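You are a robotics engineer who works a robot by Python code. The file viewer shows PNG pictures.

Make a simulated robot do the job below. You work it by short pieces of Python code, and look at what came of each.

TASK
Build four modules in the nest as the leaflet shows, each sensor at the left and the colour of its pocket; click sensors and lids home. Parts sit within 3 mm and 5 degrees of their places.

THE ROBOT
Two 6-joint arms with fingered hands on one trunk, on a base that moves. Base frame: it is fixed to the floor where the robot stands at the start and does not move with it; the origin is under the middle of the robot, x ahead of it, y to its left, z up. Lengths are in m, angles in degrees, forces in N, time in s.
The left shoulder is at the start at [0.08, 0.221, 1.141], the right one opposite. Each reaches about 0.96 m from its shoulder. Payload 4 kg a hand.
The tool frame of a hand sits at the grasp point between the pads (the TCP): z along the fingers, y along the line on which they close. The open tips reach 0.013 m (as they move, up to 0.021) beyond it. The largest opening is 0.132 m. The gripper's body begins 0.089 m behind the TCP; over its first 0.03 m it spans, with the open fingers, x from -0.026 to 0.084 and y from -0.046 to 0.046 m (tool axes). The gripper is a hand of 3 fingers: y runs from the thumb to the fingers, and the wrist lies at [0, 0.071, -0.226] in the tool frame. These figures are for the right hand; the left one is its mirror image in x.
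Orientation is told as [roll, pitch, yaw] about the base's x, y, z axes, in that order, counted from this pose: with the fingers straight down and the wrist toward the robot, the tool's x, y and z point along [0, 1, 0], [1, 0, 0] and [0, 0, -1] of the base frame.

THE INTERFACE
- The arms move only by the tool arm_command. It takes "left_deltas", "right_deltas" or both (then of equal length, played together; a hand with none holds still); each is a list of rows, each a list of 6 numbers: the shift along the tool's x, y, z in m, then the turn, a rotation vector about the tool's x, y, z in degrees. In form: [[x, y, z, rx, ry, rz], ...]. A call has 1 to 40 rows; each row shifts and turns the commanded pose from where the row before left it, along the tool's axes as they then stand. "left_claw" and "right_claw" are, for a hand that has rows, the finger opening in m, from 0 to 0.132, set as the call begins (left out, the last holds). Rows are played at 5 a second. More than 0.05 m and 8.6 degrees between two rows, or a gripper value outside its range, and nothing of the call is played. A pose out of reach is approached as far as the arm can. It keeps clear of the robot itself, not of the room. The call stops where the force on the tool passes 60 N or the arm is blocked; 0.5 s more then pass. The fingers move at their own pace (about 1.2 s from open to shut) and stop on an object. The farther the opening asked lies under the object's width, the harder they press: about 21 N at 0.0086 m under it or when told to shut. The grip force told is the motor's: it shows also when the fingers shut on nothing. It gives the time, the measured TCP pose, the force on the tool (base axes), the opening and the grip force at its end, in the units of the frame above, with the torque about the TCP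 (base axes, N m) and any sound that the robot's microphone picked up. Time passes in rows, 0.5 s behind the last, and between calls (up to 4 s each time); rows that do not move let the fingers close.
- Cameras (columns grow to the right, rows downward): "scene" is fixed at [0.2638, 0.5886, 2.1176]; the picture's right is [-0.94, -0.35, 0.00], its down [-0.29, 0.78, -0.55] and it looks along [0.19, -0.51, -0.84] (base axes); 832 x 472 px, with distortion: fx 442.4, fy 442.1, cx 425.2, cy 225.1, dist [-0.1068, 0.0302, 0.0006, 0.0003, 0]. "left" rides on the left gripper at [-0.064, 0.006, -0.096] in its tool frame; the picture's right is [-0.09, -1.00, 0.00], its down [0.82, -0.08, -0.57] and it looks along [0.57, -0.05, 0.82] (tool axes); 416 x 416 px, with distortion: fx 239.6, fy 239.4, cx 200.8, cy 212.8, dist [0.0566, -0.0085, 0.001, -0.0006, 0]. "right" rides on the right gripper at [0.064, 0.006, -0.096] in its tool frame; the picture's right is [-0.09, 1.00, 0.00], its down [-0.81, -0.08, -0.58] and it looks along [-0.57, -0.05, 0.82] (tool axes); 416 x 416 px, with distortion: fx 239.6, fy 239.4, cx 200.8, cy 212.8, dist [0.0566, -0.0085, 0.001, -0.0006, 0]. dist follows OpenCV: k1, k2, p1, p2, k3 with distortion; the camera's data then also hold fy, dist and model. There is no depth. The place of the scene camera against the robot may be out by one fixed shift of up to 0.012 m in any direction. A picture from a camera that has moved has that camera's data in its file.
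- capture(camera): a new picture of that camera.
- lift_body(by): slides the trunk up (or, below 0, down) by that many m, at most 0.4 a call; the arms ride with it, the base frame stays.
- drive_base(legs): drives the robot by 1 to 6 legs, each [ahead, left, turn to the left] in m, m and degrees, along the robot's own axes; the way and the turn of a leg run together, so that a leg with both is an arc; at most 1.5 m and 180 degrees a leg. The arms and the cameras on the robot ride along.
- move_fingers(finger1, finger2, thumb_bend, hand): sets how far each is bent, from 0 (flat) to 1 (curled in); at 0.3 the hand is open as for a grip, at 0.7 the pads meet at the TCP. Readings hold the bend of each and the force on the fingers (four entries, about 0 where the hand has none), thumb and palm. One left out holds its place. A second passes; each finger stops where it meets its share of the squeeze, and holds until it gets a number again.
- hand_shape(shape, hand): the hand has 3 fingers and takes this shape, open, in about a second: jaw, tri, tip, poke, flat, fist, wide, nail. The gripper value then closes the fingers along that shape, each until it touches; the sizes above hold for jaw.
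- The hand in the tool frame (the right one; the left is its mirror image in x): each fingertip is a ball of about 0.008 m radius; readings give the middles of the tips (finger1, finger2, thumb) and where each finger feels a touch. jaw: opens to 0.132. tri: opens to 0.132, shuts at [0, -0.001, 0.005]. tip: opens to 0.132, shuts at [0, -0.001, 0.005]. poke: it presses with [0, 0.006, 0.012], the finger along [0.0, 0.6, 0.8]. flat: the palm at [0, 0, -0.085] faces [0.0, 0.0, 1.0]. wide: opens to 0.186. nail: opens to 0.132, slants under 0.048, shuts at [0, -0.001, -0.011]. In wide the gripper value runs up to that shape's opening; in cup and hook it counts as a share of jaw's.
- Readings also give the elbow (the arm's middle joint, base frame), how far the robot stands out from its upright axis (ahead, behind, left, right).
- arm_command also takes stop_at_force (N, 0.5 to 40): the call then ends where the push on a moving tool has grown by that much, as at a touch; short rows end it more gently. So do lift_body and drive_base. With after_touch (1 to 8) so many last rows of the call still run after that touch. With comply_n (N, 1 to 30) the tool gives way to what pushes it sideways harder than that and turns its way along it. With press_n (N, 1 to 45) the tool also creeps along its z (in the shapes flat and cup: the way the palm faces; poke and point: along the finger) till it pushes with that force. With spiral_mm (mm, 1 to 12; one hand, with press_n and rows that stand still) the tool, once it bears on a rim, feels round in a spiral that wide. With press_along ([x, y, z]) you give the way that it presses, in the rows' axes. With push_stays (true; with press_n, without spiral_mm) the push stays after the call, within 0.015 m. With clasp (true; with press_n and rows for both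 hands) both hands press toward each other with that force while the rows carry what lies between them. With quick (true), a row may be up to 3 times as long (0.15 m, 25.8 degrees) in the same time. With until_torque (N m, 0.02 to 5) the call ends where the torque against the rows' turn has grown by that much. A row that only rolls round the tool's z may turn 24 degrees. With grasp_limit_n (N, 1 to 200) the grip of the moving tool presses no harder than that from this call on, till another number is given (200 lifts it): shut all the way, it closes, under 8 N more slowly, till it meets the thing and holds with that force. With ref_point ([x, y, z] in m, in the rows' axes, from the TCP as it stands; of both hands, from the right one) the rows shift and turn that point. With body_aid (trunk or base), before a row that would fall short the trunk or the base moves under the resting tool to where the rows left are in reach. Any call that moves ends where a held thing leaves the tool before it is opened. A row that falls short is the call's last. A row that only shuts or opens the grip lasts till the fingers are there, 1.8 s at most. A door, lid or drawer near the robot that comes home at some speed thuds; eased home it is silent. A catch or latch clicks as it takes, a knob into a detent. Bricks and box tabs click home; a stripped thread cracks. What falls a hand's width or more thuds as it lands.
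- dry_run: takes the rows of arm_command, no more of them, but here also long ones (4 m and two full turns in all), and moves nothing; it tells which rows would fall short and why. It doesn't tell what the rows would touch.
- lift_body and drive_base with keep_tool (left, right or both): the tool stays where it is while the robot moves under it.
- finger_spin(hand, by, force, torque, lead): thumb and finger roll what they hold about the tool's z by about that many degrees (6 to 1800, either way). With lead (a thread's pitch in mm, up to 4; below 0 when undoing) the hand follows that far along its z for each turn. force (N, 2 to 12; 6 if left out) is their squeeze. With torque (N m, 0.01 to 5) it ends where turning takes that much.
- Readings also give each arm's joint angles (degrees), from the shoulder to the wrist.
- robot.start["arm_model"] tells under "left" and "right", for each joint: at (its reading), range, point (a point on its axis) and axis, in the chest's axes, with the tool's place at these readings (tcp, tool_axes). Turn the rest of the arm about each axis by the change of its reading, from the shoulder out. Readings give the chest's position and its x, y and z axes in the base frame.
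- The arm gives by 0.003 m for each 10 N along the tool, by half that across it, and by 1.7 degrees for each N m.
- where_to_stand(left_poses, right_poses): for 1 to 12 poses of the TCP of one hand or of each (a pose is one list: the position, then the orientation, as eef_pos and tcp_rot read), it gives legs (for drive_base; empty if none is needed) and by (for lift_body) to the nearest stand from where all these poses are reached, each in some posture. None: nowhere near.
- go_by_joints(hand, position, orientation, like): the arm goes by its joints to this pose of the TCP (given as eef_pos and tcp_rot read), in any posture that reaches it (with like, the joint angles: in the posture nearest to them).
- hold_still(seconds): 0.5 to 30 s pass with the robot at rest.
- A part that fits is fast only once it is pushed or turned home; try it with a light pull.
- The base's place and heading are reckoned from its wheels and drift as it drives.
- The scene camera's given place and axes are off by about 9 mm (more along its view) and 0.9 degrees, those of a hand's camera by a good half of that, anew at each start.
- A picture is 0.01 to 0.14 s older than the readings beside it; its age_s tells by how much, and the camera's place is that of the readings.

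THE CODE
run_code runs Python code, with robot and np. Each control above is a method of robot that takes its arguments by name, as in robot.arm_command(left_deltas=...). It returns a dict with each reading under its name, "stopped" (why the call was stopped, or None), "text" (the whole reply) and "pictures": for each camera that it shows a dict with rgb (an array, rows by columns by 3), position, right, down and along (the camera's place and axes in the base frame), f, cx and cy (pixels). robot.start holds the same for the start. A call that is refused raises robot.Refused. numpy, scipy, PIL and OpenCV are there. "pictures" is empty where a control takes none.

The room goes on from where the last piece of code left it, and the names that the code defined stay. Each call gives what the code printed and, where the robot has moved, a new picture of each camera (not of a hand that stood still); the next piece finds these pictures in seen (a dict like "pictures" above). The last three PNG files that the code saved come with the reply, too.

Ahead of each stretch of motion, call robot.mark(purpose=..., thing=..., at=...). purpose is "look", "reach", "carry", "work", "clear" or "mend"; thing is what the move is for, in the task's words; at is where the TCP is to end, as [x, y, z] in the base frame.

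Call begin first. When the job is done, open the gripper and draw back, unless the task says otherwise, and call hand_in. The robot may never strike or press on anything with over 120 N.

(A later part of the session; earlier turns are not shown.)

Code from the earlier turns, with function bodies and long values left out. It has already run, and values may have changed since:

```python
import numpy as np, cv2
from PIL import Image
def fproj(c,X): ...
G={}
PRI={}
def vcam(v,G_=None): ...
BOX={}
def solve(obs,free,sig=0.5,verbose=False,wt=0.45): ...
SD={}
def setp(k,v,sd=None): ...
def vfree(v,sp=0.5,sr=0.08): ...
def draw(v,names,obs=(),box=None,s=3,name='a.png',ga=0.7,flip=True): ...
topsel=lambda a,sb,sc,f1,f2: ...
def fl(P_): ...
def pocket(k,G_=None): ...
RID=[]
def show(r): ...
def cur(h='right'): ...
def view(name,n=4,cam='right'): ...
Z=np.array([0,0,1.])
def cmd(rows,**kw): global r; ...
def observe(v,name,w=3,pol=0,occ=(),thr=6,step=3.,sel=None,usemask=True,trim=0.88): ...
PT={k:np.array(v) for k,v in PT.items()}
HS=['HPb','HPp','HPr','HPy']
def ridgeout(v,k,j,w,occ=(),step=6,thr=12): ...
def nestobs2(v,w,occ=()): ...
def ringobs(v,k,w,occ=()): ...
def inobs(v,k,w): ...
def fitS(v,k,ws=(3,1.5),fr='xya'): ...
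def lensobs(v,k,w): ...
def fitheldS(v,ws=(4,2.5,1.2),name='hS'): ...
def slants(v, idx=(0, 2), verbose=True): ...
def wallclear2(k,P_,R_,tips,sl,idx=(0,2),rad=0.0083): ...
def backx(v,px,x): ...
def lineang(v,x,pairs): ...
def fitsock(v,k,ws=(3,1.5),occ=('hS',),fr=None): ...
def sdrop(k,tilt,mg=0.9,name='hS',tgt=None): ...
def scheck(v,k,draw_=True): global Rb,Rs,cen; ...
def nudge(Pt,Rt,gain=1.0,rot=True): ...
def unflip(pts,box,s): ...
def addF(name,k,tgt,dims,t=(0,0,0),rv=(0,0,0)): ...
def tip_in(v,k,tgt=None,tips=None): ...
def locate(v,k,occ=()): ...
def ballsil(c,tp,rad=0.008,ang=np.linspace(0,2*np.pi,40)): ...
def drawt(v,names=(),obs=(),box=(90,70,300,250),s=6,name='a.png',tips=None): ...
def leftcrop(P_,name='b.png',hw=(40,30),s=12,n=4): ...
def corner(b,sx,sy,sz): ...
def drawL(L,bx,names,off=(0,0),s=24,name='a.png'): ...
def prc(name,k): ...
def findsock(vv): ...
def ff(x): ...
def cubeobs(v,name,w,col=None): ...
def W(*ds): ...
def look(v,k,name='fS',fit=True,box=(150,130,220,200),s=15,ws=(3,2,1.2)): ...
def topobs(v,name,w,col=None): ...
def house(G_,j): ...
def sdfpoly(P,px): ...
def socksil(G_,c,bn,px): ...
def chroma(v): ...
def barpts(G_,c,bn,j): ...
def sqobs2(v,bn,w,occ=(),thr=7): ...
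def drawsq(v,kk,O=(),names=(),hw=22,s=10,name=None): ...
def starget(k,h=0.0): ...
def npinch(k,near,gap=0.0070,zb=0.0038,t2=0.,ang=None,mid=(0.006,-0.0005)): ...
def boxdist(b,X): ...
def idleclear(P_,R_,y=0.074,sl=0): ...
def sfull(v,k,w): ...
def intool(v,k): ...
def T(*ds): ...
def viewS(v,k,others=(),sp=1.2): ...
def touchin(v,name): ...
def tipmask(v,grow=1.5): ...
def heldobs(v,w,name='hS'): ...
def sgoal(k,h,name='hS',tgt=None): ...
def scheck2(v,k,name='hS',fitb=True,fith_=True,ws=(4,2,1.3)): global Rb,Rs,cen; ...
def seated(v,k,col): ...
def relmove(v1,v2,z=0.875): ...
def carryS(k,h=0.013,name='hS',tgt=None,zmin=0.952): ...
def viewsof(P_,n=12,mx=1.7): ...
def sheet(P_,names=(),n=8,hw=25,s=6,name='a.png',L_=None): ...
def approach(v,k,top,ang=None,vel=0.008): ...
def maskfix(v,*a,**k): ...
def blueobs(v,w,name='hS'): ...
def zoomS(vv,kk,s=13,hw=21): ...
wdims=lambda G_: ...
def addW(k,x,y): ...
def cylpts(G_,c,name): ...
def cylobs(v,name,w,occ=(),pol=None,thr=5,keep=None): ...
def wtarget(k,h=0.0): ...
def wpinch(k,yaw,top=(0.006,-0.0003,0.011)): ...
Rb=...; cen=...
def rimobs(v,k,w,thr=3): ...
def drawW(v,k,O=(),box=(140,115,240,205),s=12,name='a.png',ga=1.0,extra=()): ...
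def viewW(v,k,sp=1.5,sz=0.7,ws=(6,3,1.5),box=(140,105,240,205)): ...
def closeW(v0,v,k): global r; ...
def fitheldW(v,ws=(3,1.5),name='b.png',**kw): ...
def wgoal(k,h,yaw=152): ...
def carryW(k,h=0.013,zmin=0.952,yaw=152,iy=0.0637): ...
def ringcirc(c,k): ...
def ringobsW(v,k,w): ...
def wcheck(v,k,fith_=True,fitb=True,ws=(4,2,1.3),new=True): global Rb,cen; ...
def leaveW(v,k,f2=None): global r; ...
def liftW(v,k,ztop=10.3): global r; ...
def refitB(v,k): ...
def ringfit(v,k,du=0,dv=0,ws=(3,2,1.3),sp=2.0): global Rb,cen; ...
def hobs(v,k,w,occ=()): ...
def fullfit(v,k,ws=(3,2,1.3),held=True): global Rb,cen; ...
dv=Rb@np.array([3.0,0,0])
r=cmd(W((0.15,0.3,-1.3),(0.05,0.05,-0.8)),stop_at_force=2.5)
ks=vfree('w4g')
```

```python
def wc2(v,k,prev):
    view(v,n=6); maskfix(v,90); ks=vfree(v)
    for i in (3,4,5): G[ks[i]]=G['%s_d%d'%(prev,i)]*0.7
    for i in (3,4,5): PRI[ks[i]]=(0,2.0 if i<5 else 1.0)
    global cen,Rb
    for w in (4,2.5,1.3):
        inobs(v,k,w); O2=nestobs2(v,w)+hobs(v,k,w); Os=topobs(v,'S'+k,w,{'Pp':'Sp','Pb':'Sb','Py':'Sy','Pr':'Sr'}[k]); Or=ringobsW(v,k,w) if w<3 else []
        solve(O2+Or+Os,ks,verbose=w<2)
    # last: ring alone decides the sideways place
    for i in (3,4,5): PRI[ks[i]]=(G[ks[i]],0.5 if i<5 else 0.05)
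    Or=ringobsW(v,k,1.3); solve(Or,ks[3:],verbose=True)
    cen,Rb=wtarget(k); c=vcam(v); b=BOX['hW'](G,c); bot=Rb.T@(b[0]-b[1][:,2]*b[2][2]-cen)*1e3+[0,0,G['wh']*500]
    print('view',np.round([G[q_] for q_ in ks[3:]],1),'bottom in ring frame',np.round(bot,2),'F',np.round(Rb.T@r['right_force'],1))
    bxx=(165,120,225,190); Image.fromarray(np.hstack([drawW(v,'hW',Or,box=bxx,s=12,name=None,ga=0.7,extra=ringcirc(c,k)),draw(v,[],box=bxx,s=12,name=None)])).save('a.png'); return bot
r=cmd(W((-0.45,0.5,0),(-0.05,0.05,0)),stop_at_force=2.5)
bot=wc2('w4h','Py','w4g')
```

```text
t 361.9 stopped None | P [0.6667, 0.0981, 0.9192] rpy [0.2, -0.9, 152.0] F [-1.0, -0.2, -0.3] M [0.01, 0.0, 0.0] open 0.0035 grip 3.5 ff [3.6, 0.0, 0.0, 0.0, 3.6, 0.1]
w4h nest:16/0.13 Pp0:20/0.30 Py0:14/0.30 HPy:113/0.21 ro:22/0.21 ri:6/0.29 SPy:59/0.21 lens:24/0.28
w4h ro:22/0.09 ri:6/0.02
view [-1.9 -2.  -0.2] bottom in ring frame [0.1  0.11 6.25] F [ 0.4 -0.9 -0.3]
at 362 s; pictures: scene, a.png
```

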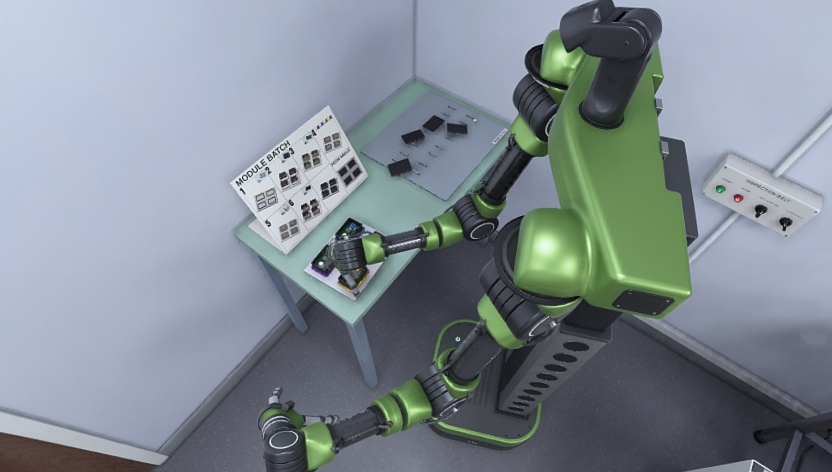

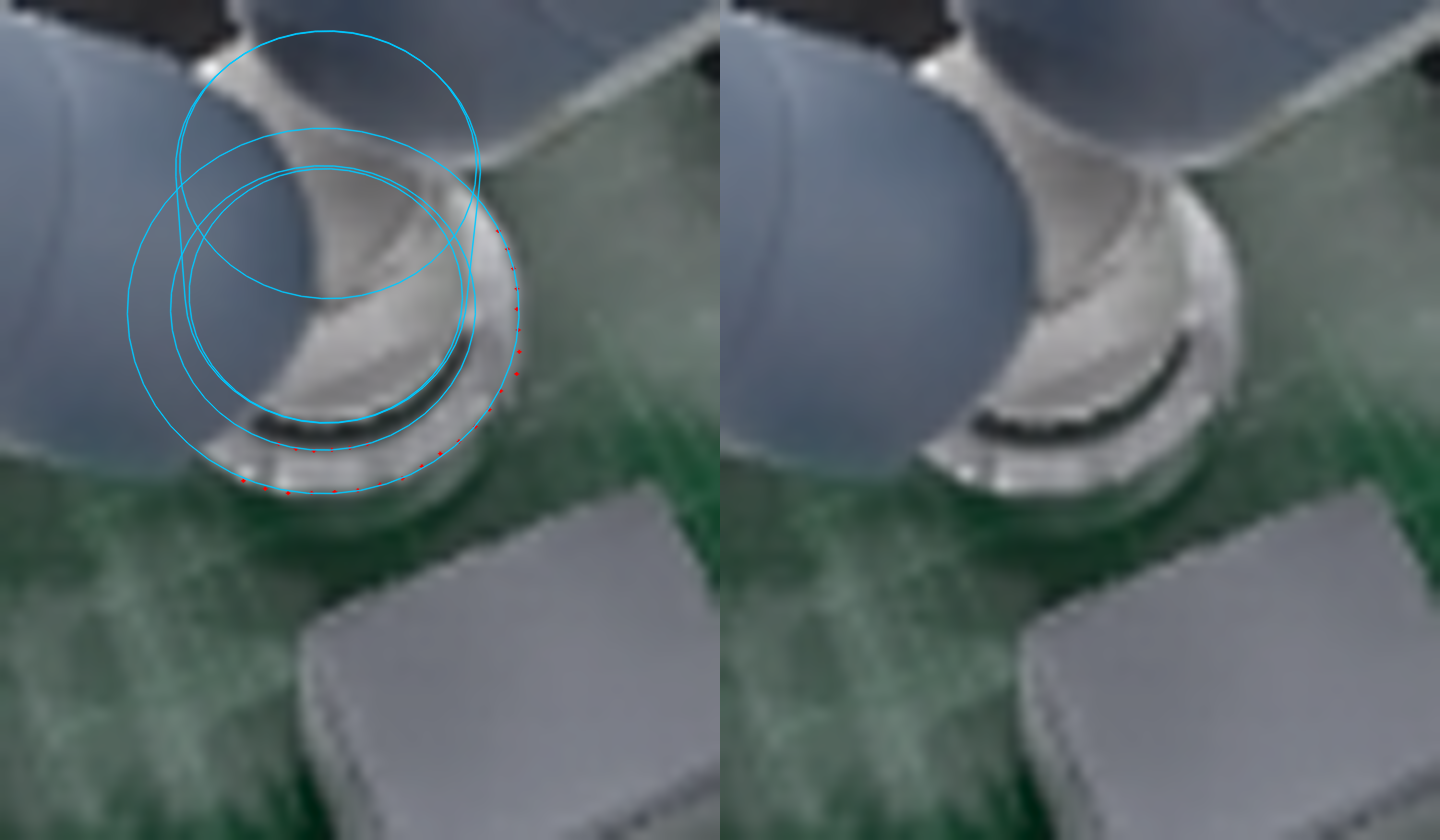

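```python
r=cmd(W((0.1,-0.05,-0.5),(0,0,-0.7),*[(0,0,-1.0)]*3,*[(0,0,-0.55)]*4),stop_at_force=2.5)
bot=wc2('w4i','Py','w4h'); print(r['right_bend'],r.get('right_touch'))
```

```text
t 364.3 stopped None | P [0.6669, 0.0967, 0.9131] rpy [0.2, -0.9, 152.0] F [1.3, -0.2, 0.3] M [0.02, 0.02, -0.01] open 0.0035 grip 4.1 ff [3.6, 0.0, 0.0, 0.0, 4.2, 0.1]
w4i nest:15/0.22 Pp0:20/0.31 Py0:16/0.28 HPy:117/0.19 ro:10/0.37 SPy:44/0.52 lens:24/0.34
w4i ro:10/0.11
view [-1.1 -1.4 -0.5] bottom in ring frame [ 0.69 -0.2   0.57] F [-0.   1.3  0.3]
[0.69, 0.36, 0.75] [[0.008, 0.0081, 0.0127], None, [0.0048, -0.0043, 0.0111]]
at 364 s; pictures: scene, right, a.png
```

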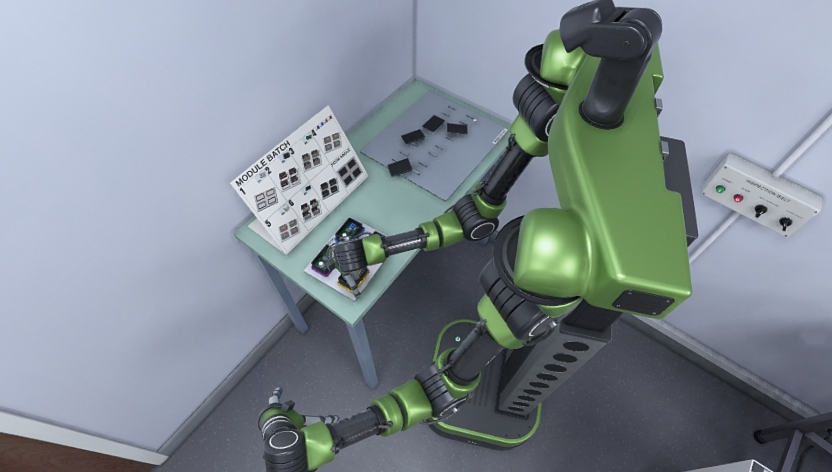

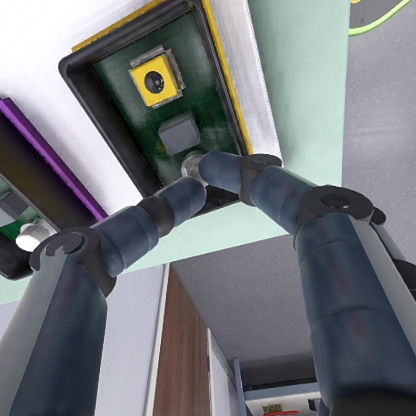

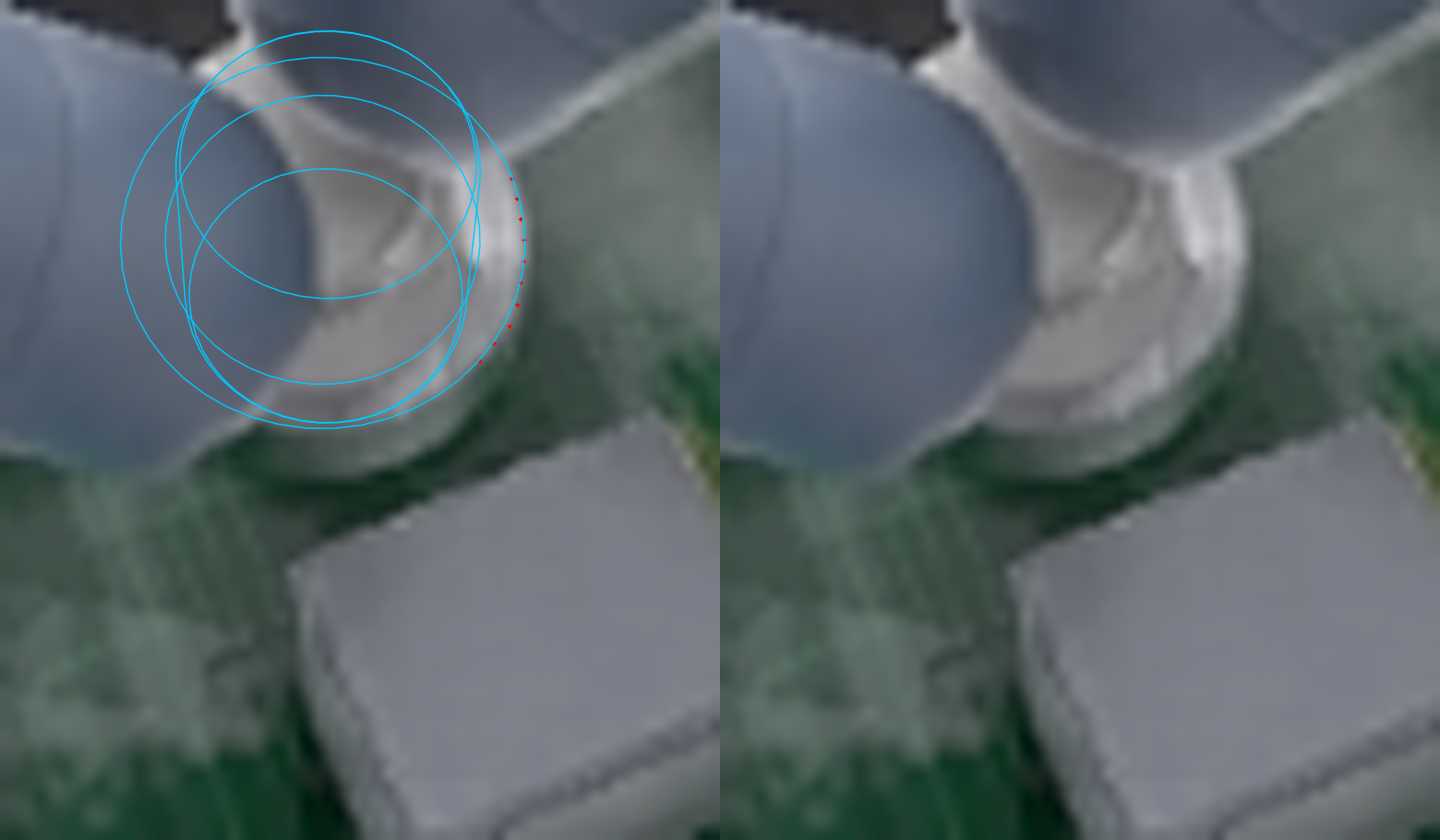

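```python
robot.mark(purpose='work',thing='board',at=fl(cur()[0]+Rb@np.array([-0.0013,0.0013,0])))
r=cmd(W(*[(-0.43,0.43,0.03)]*3),stop_at_force=3)
print(r['right_bend'],r.get('right_touch'))
def boardfit(v,k,prev=None,du=0,dv=0,held=True,new=True):
    if new: view(v,n=6); maskfix(v,90)
    ks=vfree(v); bn='B'+k; sn='S'+k
    if prev:
        for i in (3,4,5): G[ks[i]]=G['%s_d%d'%(prev,i)]*0.7
    for i in (3,4,5): PRI[ks[i]]=(0,2.0 if i<5 else 1.0)
    for w in (4,2.5,1.3):
        O2=nestobs2(v,w)+hobs(v,k,w); solve(O2,ks,verbose=w<2)
    G[bn+'u']+=du; G[bn+'v']+=dv
    for n in 'uva': PRI[bn+n]=(G[bn+n],2.0)
    t_=np.array([G['%s_t%d'%(sn,i)] for i in range(3)]); b0=BOX[bn](G,None); s0=BOX[sn](G,None); rel_=b0[1].T@(s0[0]-b0[0]); Rr=b0[1].T@s0[1]; old=BOX[sn]
    BOX[sn]=lambda G_,c:(lambda b:(b[0]+b[1]@rel_,b[1]@Rr,s0[2],s0[3]))(BOX[bn](G_,c))
    for w in (3,2,1.3):
        inobs(v,k,w); Os=topobs(v,sn,w,{'Pp':'Sp','Pb':'Sb','Py':'Sy','Pr':'Sr'}[k]); Or=ringobsW(v,k,w) if held else ringobs(v,bn,w,['wall%d'%j for j in range(4)])[:1]
        solve(Os+Or,[bn+n for n in 'uva'],verbose=w<2)
    BOX[sn]=old
    print('view',np.round([G[q_] for q_ in ks[3:]],1),'board',np.round([G[bn+n] for n in 'uva'],2),np.round([SD[bn+n] for n in 'uva'],2),'H',np.round([G['H'+k+n] for n in 'uva'],2))
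    draw(v,['H'+k,bn,sn],O2+Or+Os,box=(0,0,290,230),s=4,name='b.png')
old=[G['BPy'+n] for n in 'uva']
boardfit('w4i','Py',new=False)
boardfit('w4j','Py','w4i',-0.5,0.4)
```

```text
t 365.3 stopped None | P [0.6678, 0.1, 0.9124] rpy [0.2, -1.0, 152.0] F [-0.2, 0.1, 1.0] M [0.01, 0.02, -0.01] open 0.0035 grip 4.2 ff [4.2, 0.0, 0.0, 0.0, 3.6, 0.0]
[0.69, 0.36, 0.75] [[0.0073, 0.0086, 0.0127], None, [0.0042, -0.0032, 0.0115]]
w4i nest:15/0.23 Pp0:20/0.17 Py0:16/0.24 HPy:117/0.27
w4i SPy:43/0.16 lens:24/0.28 ro:10/0.45
view [-1.1 -1.5 -0.4] board [ 2.04 -1.52 -0.85] [0.08 0.14 0.35] H [ 0.39 -1.78 -0.48]
w4j nest:14/0.24 Pp0:21/0.27 Py0:9/0.17 HPy:109/0.16
w4j SPy:66/0.36 lens:24/0.38 ro:10/0.25
view [-1.1 -0.8 -0.7] board [ 0.66 -1.2  -0.84] [0.07 0.13 0.34] H [ 0.39 -1.78 -0.48]
at 365 s; pictures: scene, b.png
```

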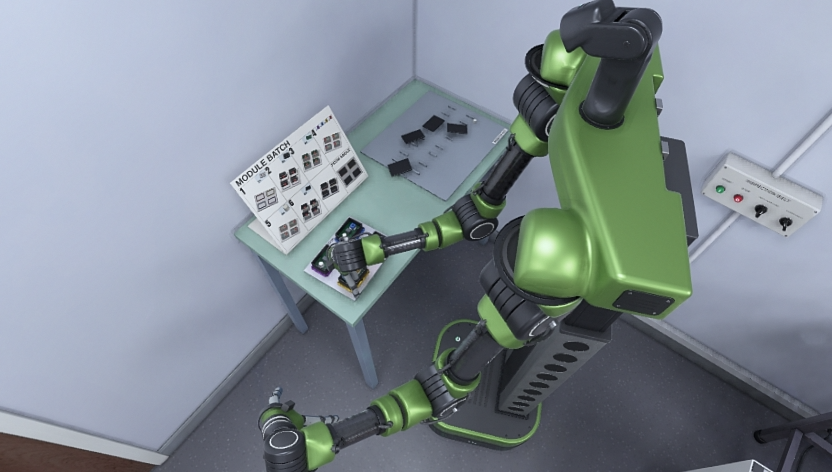

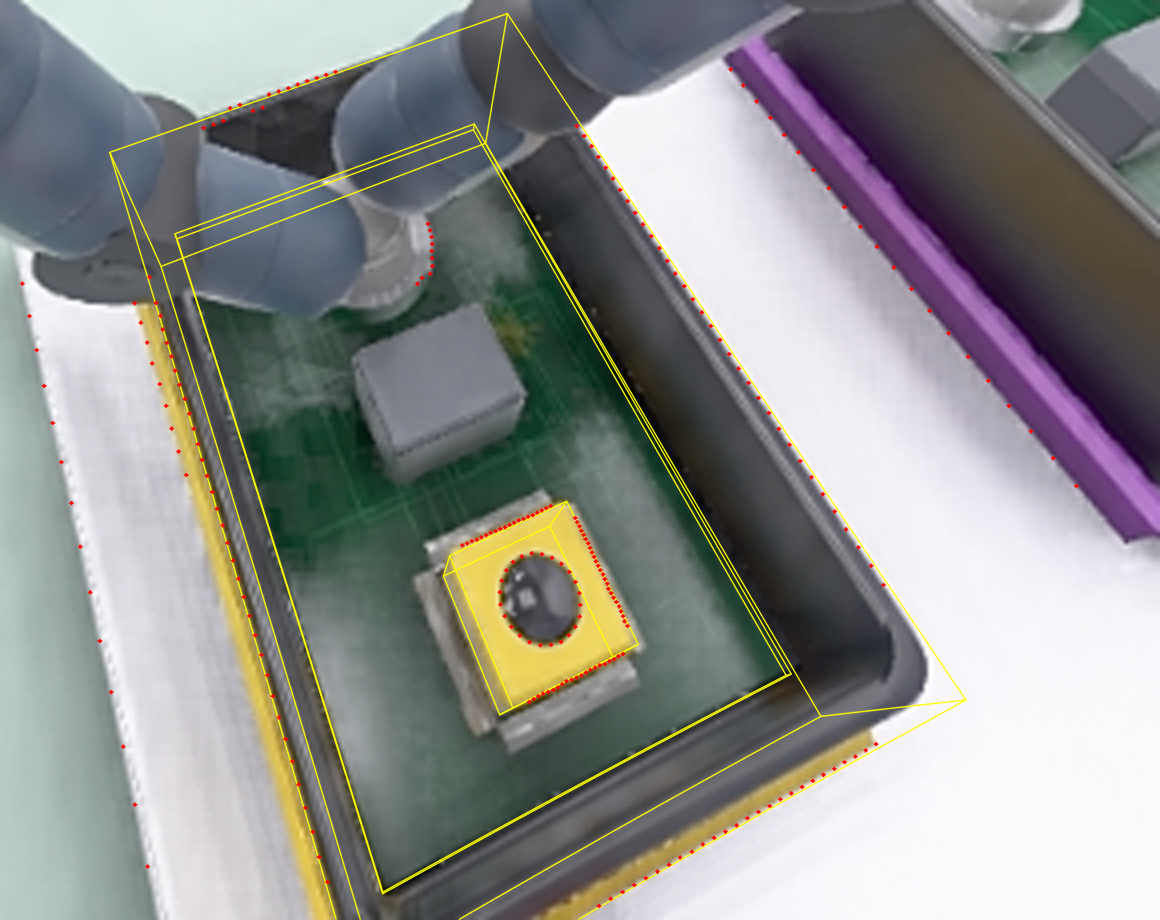

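```python
def ridgeout2(v,k,j,w,**kw):
    global HS
    hs=HS; HS=[h for h in HS if h!='H'+k]
    try: o=ridgeout(v,k,j,w,**kw)
    finally: HS=hs
    return o
print(HS,{k:round(G[k]*1e3,1) for k in ('pL','pW','rh','rch','rw','hL','hW','hH') if k in G})
ims=[]
for v in ('w4f','w4i','w4j'):
    ks=vfree(v)
    for w in (5,2.5,1.3):
        O=nestobs2(v,min(w,2.5))+[ridgeout2(v,'Py',1,w) ,ridgeout2(v,'Py',3,w)][:1]; solve(O,ks,verbose=w<2)
    print(np.round([G[q_] for q_ in ks[3:]],1))
    ims.append(draw(v,['HPy'],O,box=(40,0,200,90),s=6,name=None))
Image.fromarray(np.vstack(ims)).save('a.png')
```

```text
['HPb', 'HPp', 'HPr', 'HPy'] {'pL': np.float64(83.2), 'pW': np.float64(56.1), 'rh': np.float64(6.2), 'rch': np.float64(0.5), 'rw': np.float64(4.1), 'hL': np.float64(82.0), 'hW': np.float64(54.8), 'hH': np.float64(33.7)}
w4f nest:14/0.24 Pp0:20/0.03 Py0:17/0.34 Py1:11/0.07
[-1.3 -0.3 -0.2]
w4i nest:15/0.18 Pp0:20/0.03 Py0:17/0.35 Py1:12/0.27
[-1.  -1.6 -0.3]
w4j nest:14/0.11 Pp0:21/0.08 Py0:6/0.32 Py1:10/0.06
[-0.8 -0.2 -0.4]
at 365 s; pictures: a.png
```

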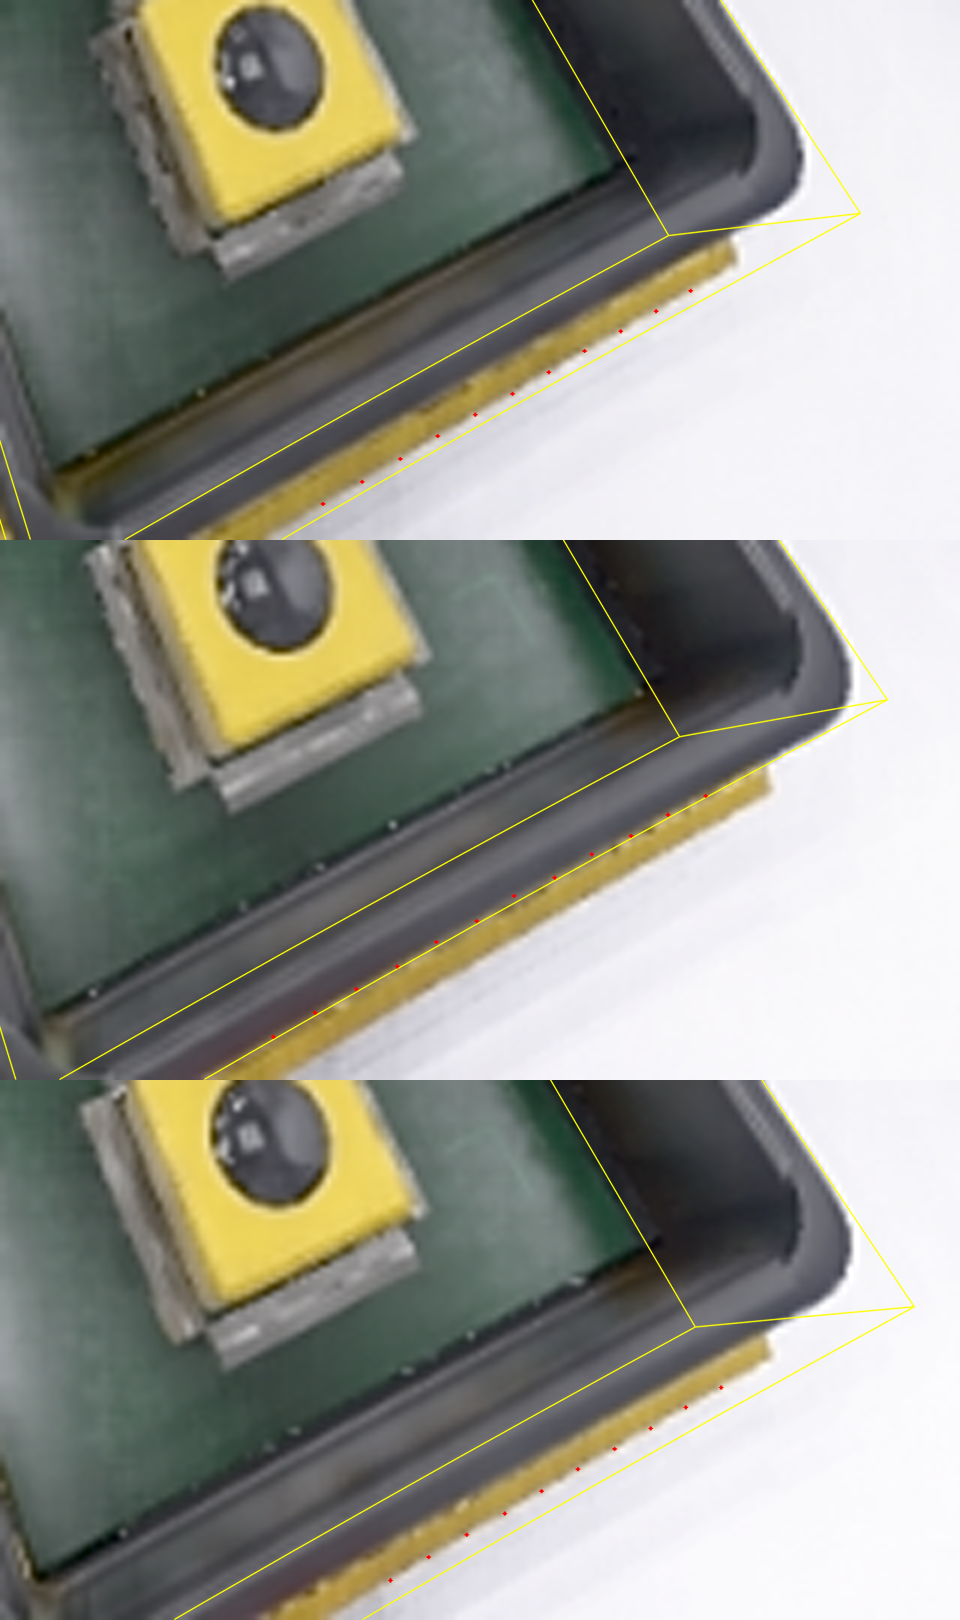

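```python
setp('HPyv',-0.6,0.4); setp('HPyu',0.2,0.4); setp('BPyu',0.7,0.8); setp('BPyv',-1.1,0.8); setp('BPya',-0.8,0.8)
leaveW('w4k','Py')
```

```text
t 366.6 stopped None | P [0.6672, 0.0999, 0.9131] rpy [0.2, -0.9, 152.0] F [-1.3, 0.4, 1.3] M [-0.03, -0.02, -0.01] open 0.0115 grip 1.2 ff [0.5, 0.0, 0.0, 0.0, 1.9, 0.0]
[0.69, 0.36, 0.67] [[0.0115, 0.0091, 0.005], [-0.0115, 0.0637, 0.0047], [-0.0001, -0.0136, 0.0037]] [[0.0127, 0.0217, 0.0039], None, [-0.0016, -0.0243, 0.0041]]
t 367.6 stopped stopped in row 3 (right hand): the held thing left the tool; the commanded pose is now the measured one | P [0.6695, 0.0976, 0.9157] rpy [0.2, -0.9, 152.0] F [0.6, -0.4, 0.3] M [-0.01, -0.01, 0.0] open 0.0108 grip 0.1 ff [0.1, 0.0, 0.2, 0.0, 0.1, 0.1]
   > stopped in row 3 (right hand): the held thing left the tool; the commanded pose is now the measured one
at 368 s; pictures: scene, right, a.png
```

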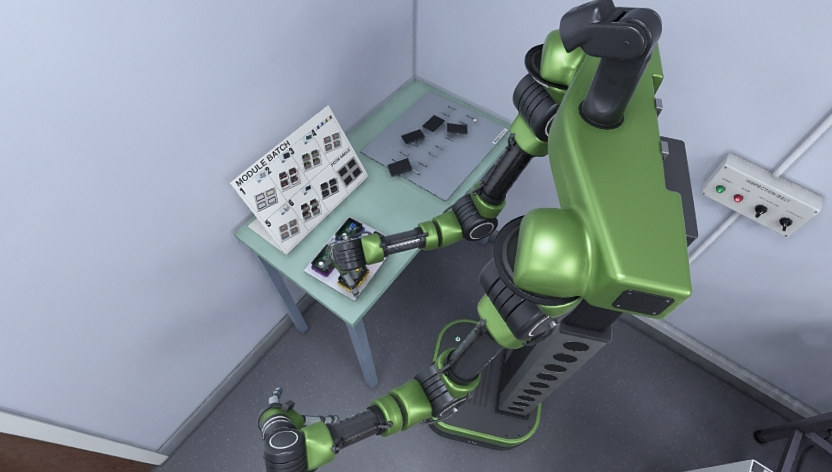

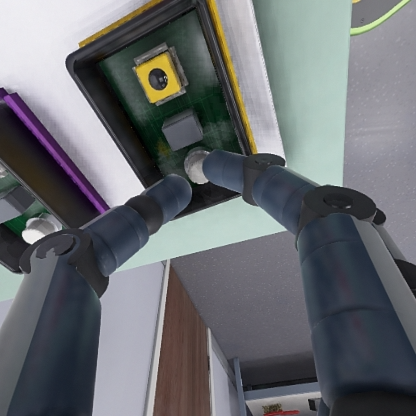

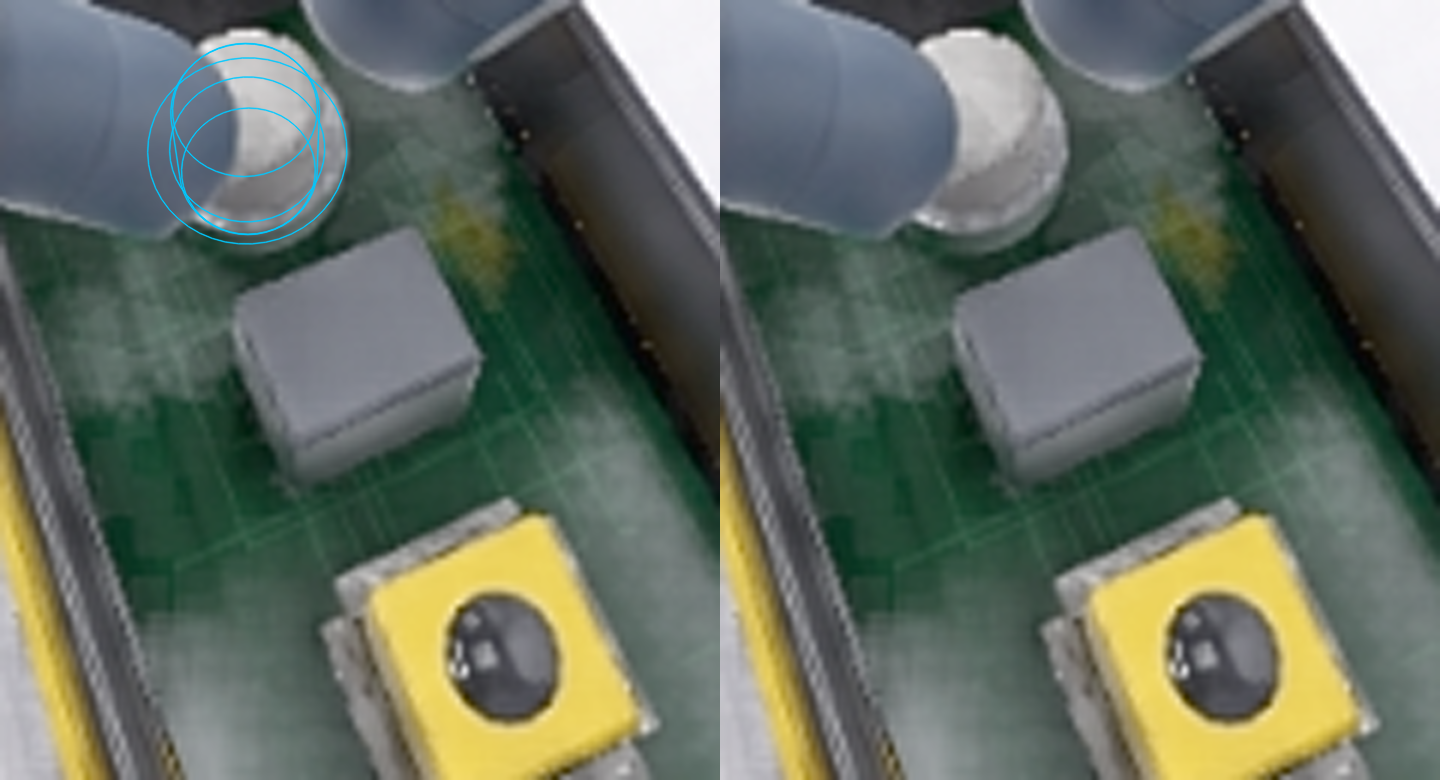

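```python
r=cmd(W((0,0,4),(0,0,8),(0,0,9),(0,0,8)))
r=robot.move_fingers(finger2=0.13,hand='right'); show(r); print(r['right_bend'],r['right_fingertips'])
v='w4l'; view(v); maskfix(v,90); ks=vfree(v)
for i in (3,4,5): PRI[ks[i]]=(0,2.0 if i<5 else 1.0)
for w in (5,2.5,1.3): O2=nestobs2(v,w)+hobs(v,'Py',min(w,3)); solve(O2,ks,verbose=w<2)
c=vcam(v); Image.fromarray(np.hstack([drawW(v,'WPy',O2,box=(90,10,280,200),s=4,name=None,ga=0.7,extra=ringcirc(c,'Py')),draw(v,['HPy'],O2,box=(90,10,280,200),s=4,name=None)])).save('a.png')
print(PT if 'PT' in globals() else '')
```

```text
t 368.7 stopped None | P [0.6687, 0.0975, 0.9437] rpy [0.2, -0.9, 152.0] F [-0.2, -0.2, 0.0] M [-0.01, -0.03, 0.02] open 0.0107 grip 0.1 ff [0.0, 0.0, 0.0, 0.1, 0.0, 0.0]
t 369.9 stopped None | P [0.669, 0.0975, 0.9442] rpy [0.2, -0.9, 152.0] F [-0.6, 0.5, -0.4] M [0.04, 0.03, -0.02] open 0.0107 grip 0.1 ff [0.0, 0.0, 0.1, 0.0, 0.1, 0.1]
[0.68, 0.29, 0.69] [[0.0117, 0.0123, 0.0055], [-0.0122, 0.0759, 0.0022], [0.0006, -0.0107, 0.0038]]
w4l nest:18/0.13 Pp0:17/1.02 Pp1:3/1.08 Py0:17/0.13 HPy:114/0.42
{'BA': array([ 0.65637302, -0.2650638 ,  0.88      ]), 'BB': array([ 0.90529472, -0.49510835,  0.88      ]), 'BC': array([ 0.51602892, -0.35032096,  0.888     ]), 'BD': array([ 0.38872502, -0.73055472,  0.888     ]), 'Sy': array([ 0.60158005, -0.37816433,  0.884     ]), 'Sp': array([ 0.57814968, -0.41620731,  0.884     ]), 'Sr': array([ 0.57278703, -0.49121725,  0.884     ]), 'Sb': array([ 0.42533856, -0.51948732,  0.878     ]), 'W1': array([ 0.6203016 , -0.49913025,  0.885     ]), 'W2': array([ 0.51636033, -0.74972102,  0.885     ]), 'W3': array([ 0.46640881, -0.55781217,  0.885     ]), 'W4': array([ 0.42250887, -0.61249266,  0.885     ]), 'L1': array([ 0.701122  , -0.40098208,  0.885     ]), 'L2': array([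 0.71543146, -0.56995616,  0.885     ]), 'L3': array([ 0.66511468, -0.67004847,  0.885     ]), 'L4': array([ 0.56762583, -0.67622701,  0.885     ]), 'Pp': array([0.76303824, 0.05417324, 0.90664176]), 'Pb': array([ 0.74195604, -0.06824954,  0.90664176]), 'Py': array([0.66032474, 0.07186135, 0.90664176]), 'Pr': array([ 0.63924254, -0.05056144,  0.90664176])}
at 370 s; pictures: scene, right, a.png
```

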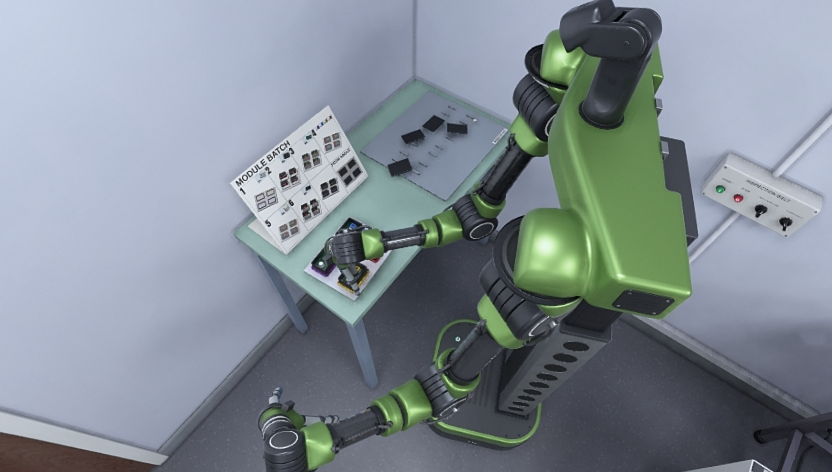

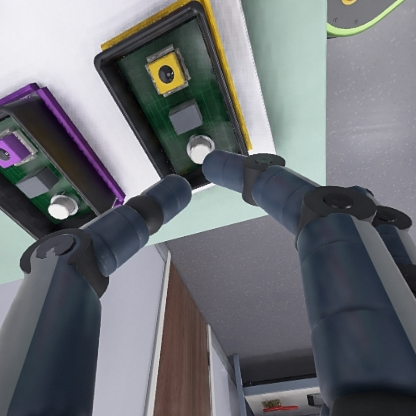

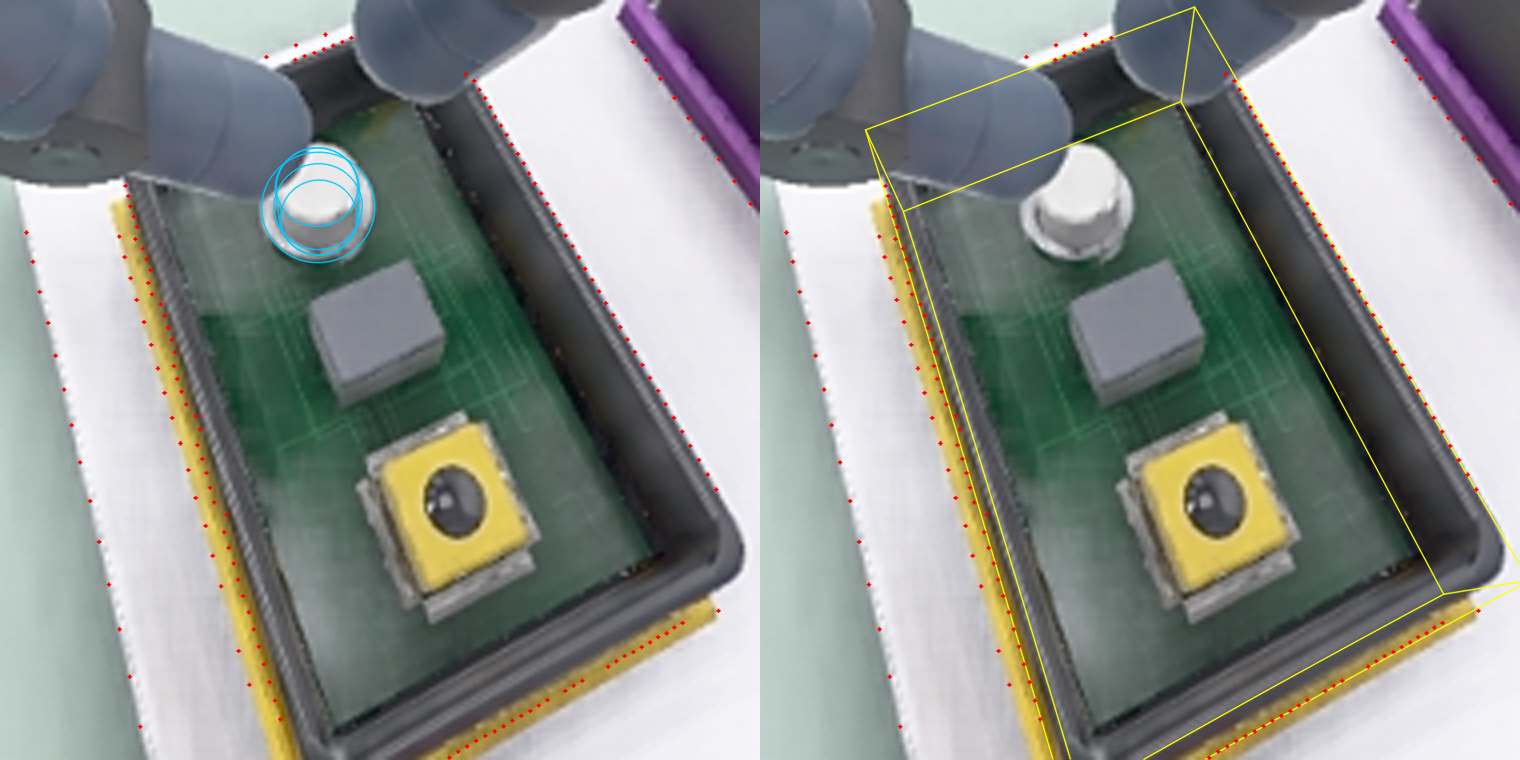

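```python
leftcrop(pocket('Py',G)+Z*0.02)
v='w4l'; ks=vfree(v); PRI['HPyv']=(0,1.0); G['HPyv']=0.4
for w in (2.5,1.5,1.3): O2=nestobs2(v,w)+hobs(v,'Py',w); solve(O2,ks+['HPy'+n for n in 'uva'],verbose=w<1.4)
print([round(G['HPy'+n],2) for n in 'uva'],np.round([G[q_] for q_ in ks[3:]],1))
draw(v,['HPy'],O2,box=(0,0,290,230),s=4,name='b.png')
```

```text
w4l nest:17/0.16 Pp0:17/0.18 Pp1:3/0.12 Py0:17/0.15 Py1:11/0.06 HPy:120/0.20
[np.float64(-0.33), np.float64(-0.02), np.float64(0.0)] [-0.9 -0.3 -0.8]
at 370 s; pictures: b.png
```

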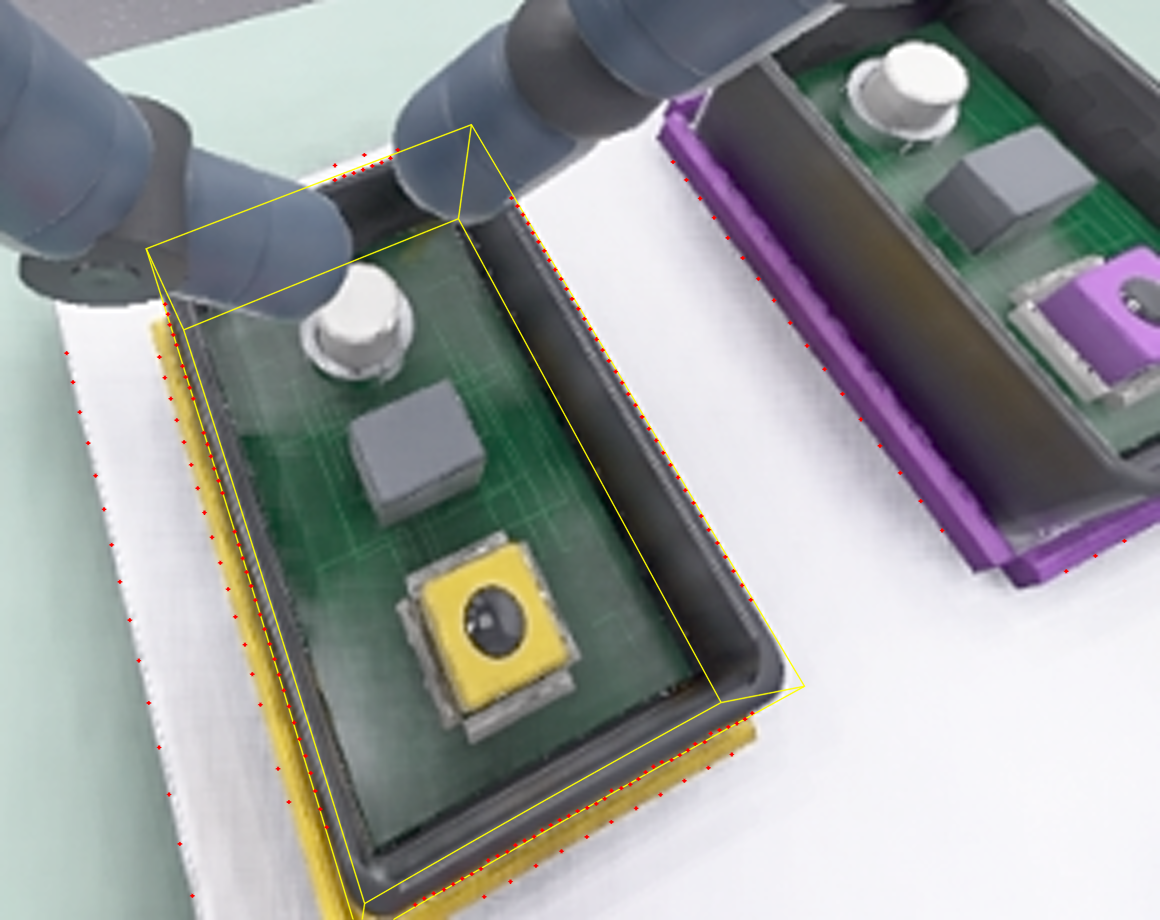

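```python
for L in ('L1','L2','L3','L4'): print(L,viewsof(PT[L]))
```

```text
L1 [(0.174, 'bb15', [61, 88]), (0.182, 'sy2', [191, 310]), (0.182, 'sy3', [193, 311]), (0.182, 'sy4', [192, 311]), (0.192, 'G', [215, 96]), (0.195, 'sy1', [189, 285]), (0.198, 'sy5', [181, 283]), (0.204, 'sp4', [126, 311]), (0.204, 'sp5', [127, 311]), (0.205, 'sp3', [127, 310]), (0.206, 'sp2', [129, 303]), (0.206, 'sp6', [128, 305])]
L2 [(0.182, 'w1e', [9, 246]), (0.183, 'w1c', [6, 244]), (0.183, 'w1d', [5, 246]), (0.184, 'w1b', [9, 240]), (0.188, 'w1f', [16, 234]), (0.194, 'w1a', [23, 228]), (0.22, 'C', [154, 152]), (0.319, 'w3c', [140, 384]), (0.32, 'w3b', [138, 379]), (0.32, 'w3d', [141, 384]), (0.322, 'w3a', [142, 363]), (0.326, 'w3e', [144, 372])]
L3 [(0.253, 'C', [7, 108]), (0.32, 'w4d', [134, 381]), (0.321, 'w4a', [133, 364]), (0.321, 'w4b', [134, 376]), (0.321, 'w4c', [132, 382]), (0.324, 'w4e', [137, 369]), (0.36, 'bd3', [269, 397]), (0.363, 'bd2', [264, 382]), (0.374, 'bd1', [259, 375]), (0.484, 'ba1', [270, 409])]
L4 [(0.234, 'w4d', [114, 331]), (0.235, 'w4c', [111, 332]), (0.236, 'w4b', [113, 326]), (0.238, 'w4a', [113, 312]), (0.239, 'w4e', [118, 318]), (0.269, 'bd3', [274, 356]), (0.273, 'bd2', [266, 340]), (0.285, 'bd1', [261, 333])]
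at 370 s; pictures: none, as the robot has not moved
```

```python
def pick(P_,vs):
    return [(0,v,fproj(vcam(v),np.array([P_]))[0].astype(int).tolist()) for v in vs]
sheet(PT['L1'],L_=pick(PT['L1'],['bb15','sy2','G','sp4','C','w1a','w4a','sb1']),hw=70,s=3,name='a.png')
sheet(PT['L4'],L_=pick(PT['L4'],['w4a','w4d','bd3','bd1'])+pick(PT['L2'],['C','w1a','w3a'])+pick(PT['L3'],['C']),hw=70,s=3,name='b.png')
```

```text
[(0, 'bb15', [61, 88]), (0, 'sy2', [191, 310]), (0, 'G', [215, 96]), (0, 'sp4', [126, 311]), (0, 'C', [364, 97]), (0, 'w1a', [249, 295]), (0, 'w4a', [363, 381]), (0, 'sb1', [316, 368])]
[(0, 'w4a', [113, 312]), (0, 'w4d', [114, 331]), (0, 'bd3', [274, 356]), (0, 'bd1', [261, 333]), (0, 'C', [154, 152]), (0, 'w1a', [23, 228]), (0, 'w3a', [142, 363]), (0, 'C', [7, 108])]
at 370 s; pictures: a.png, b.png
```

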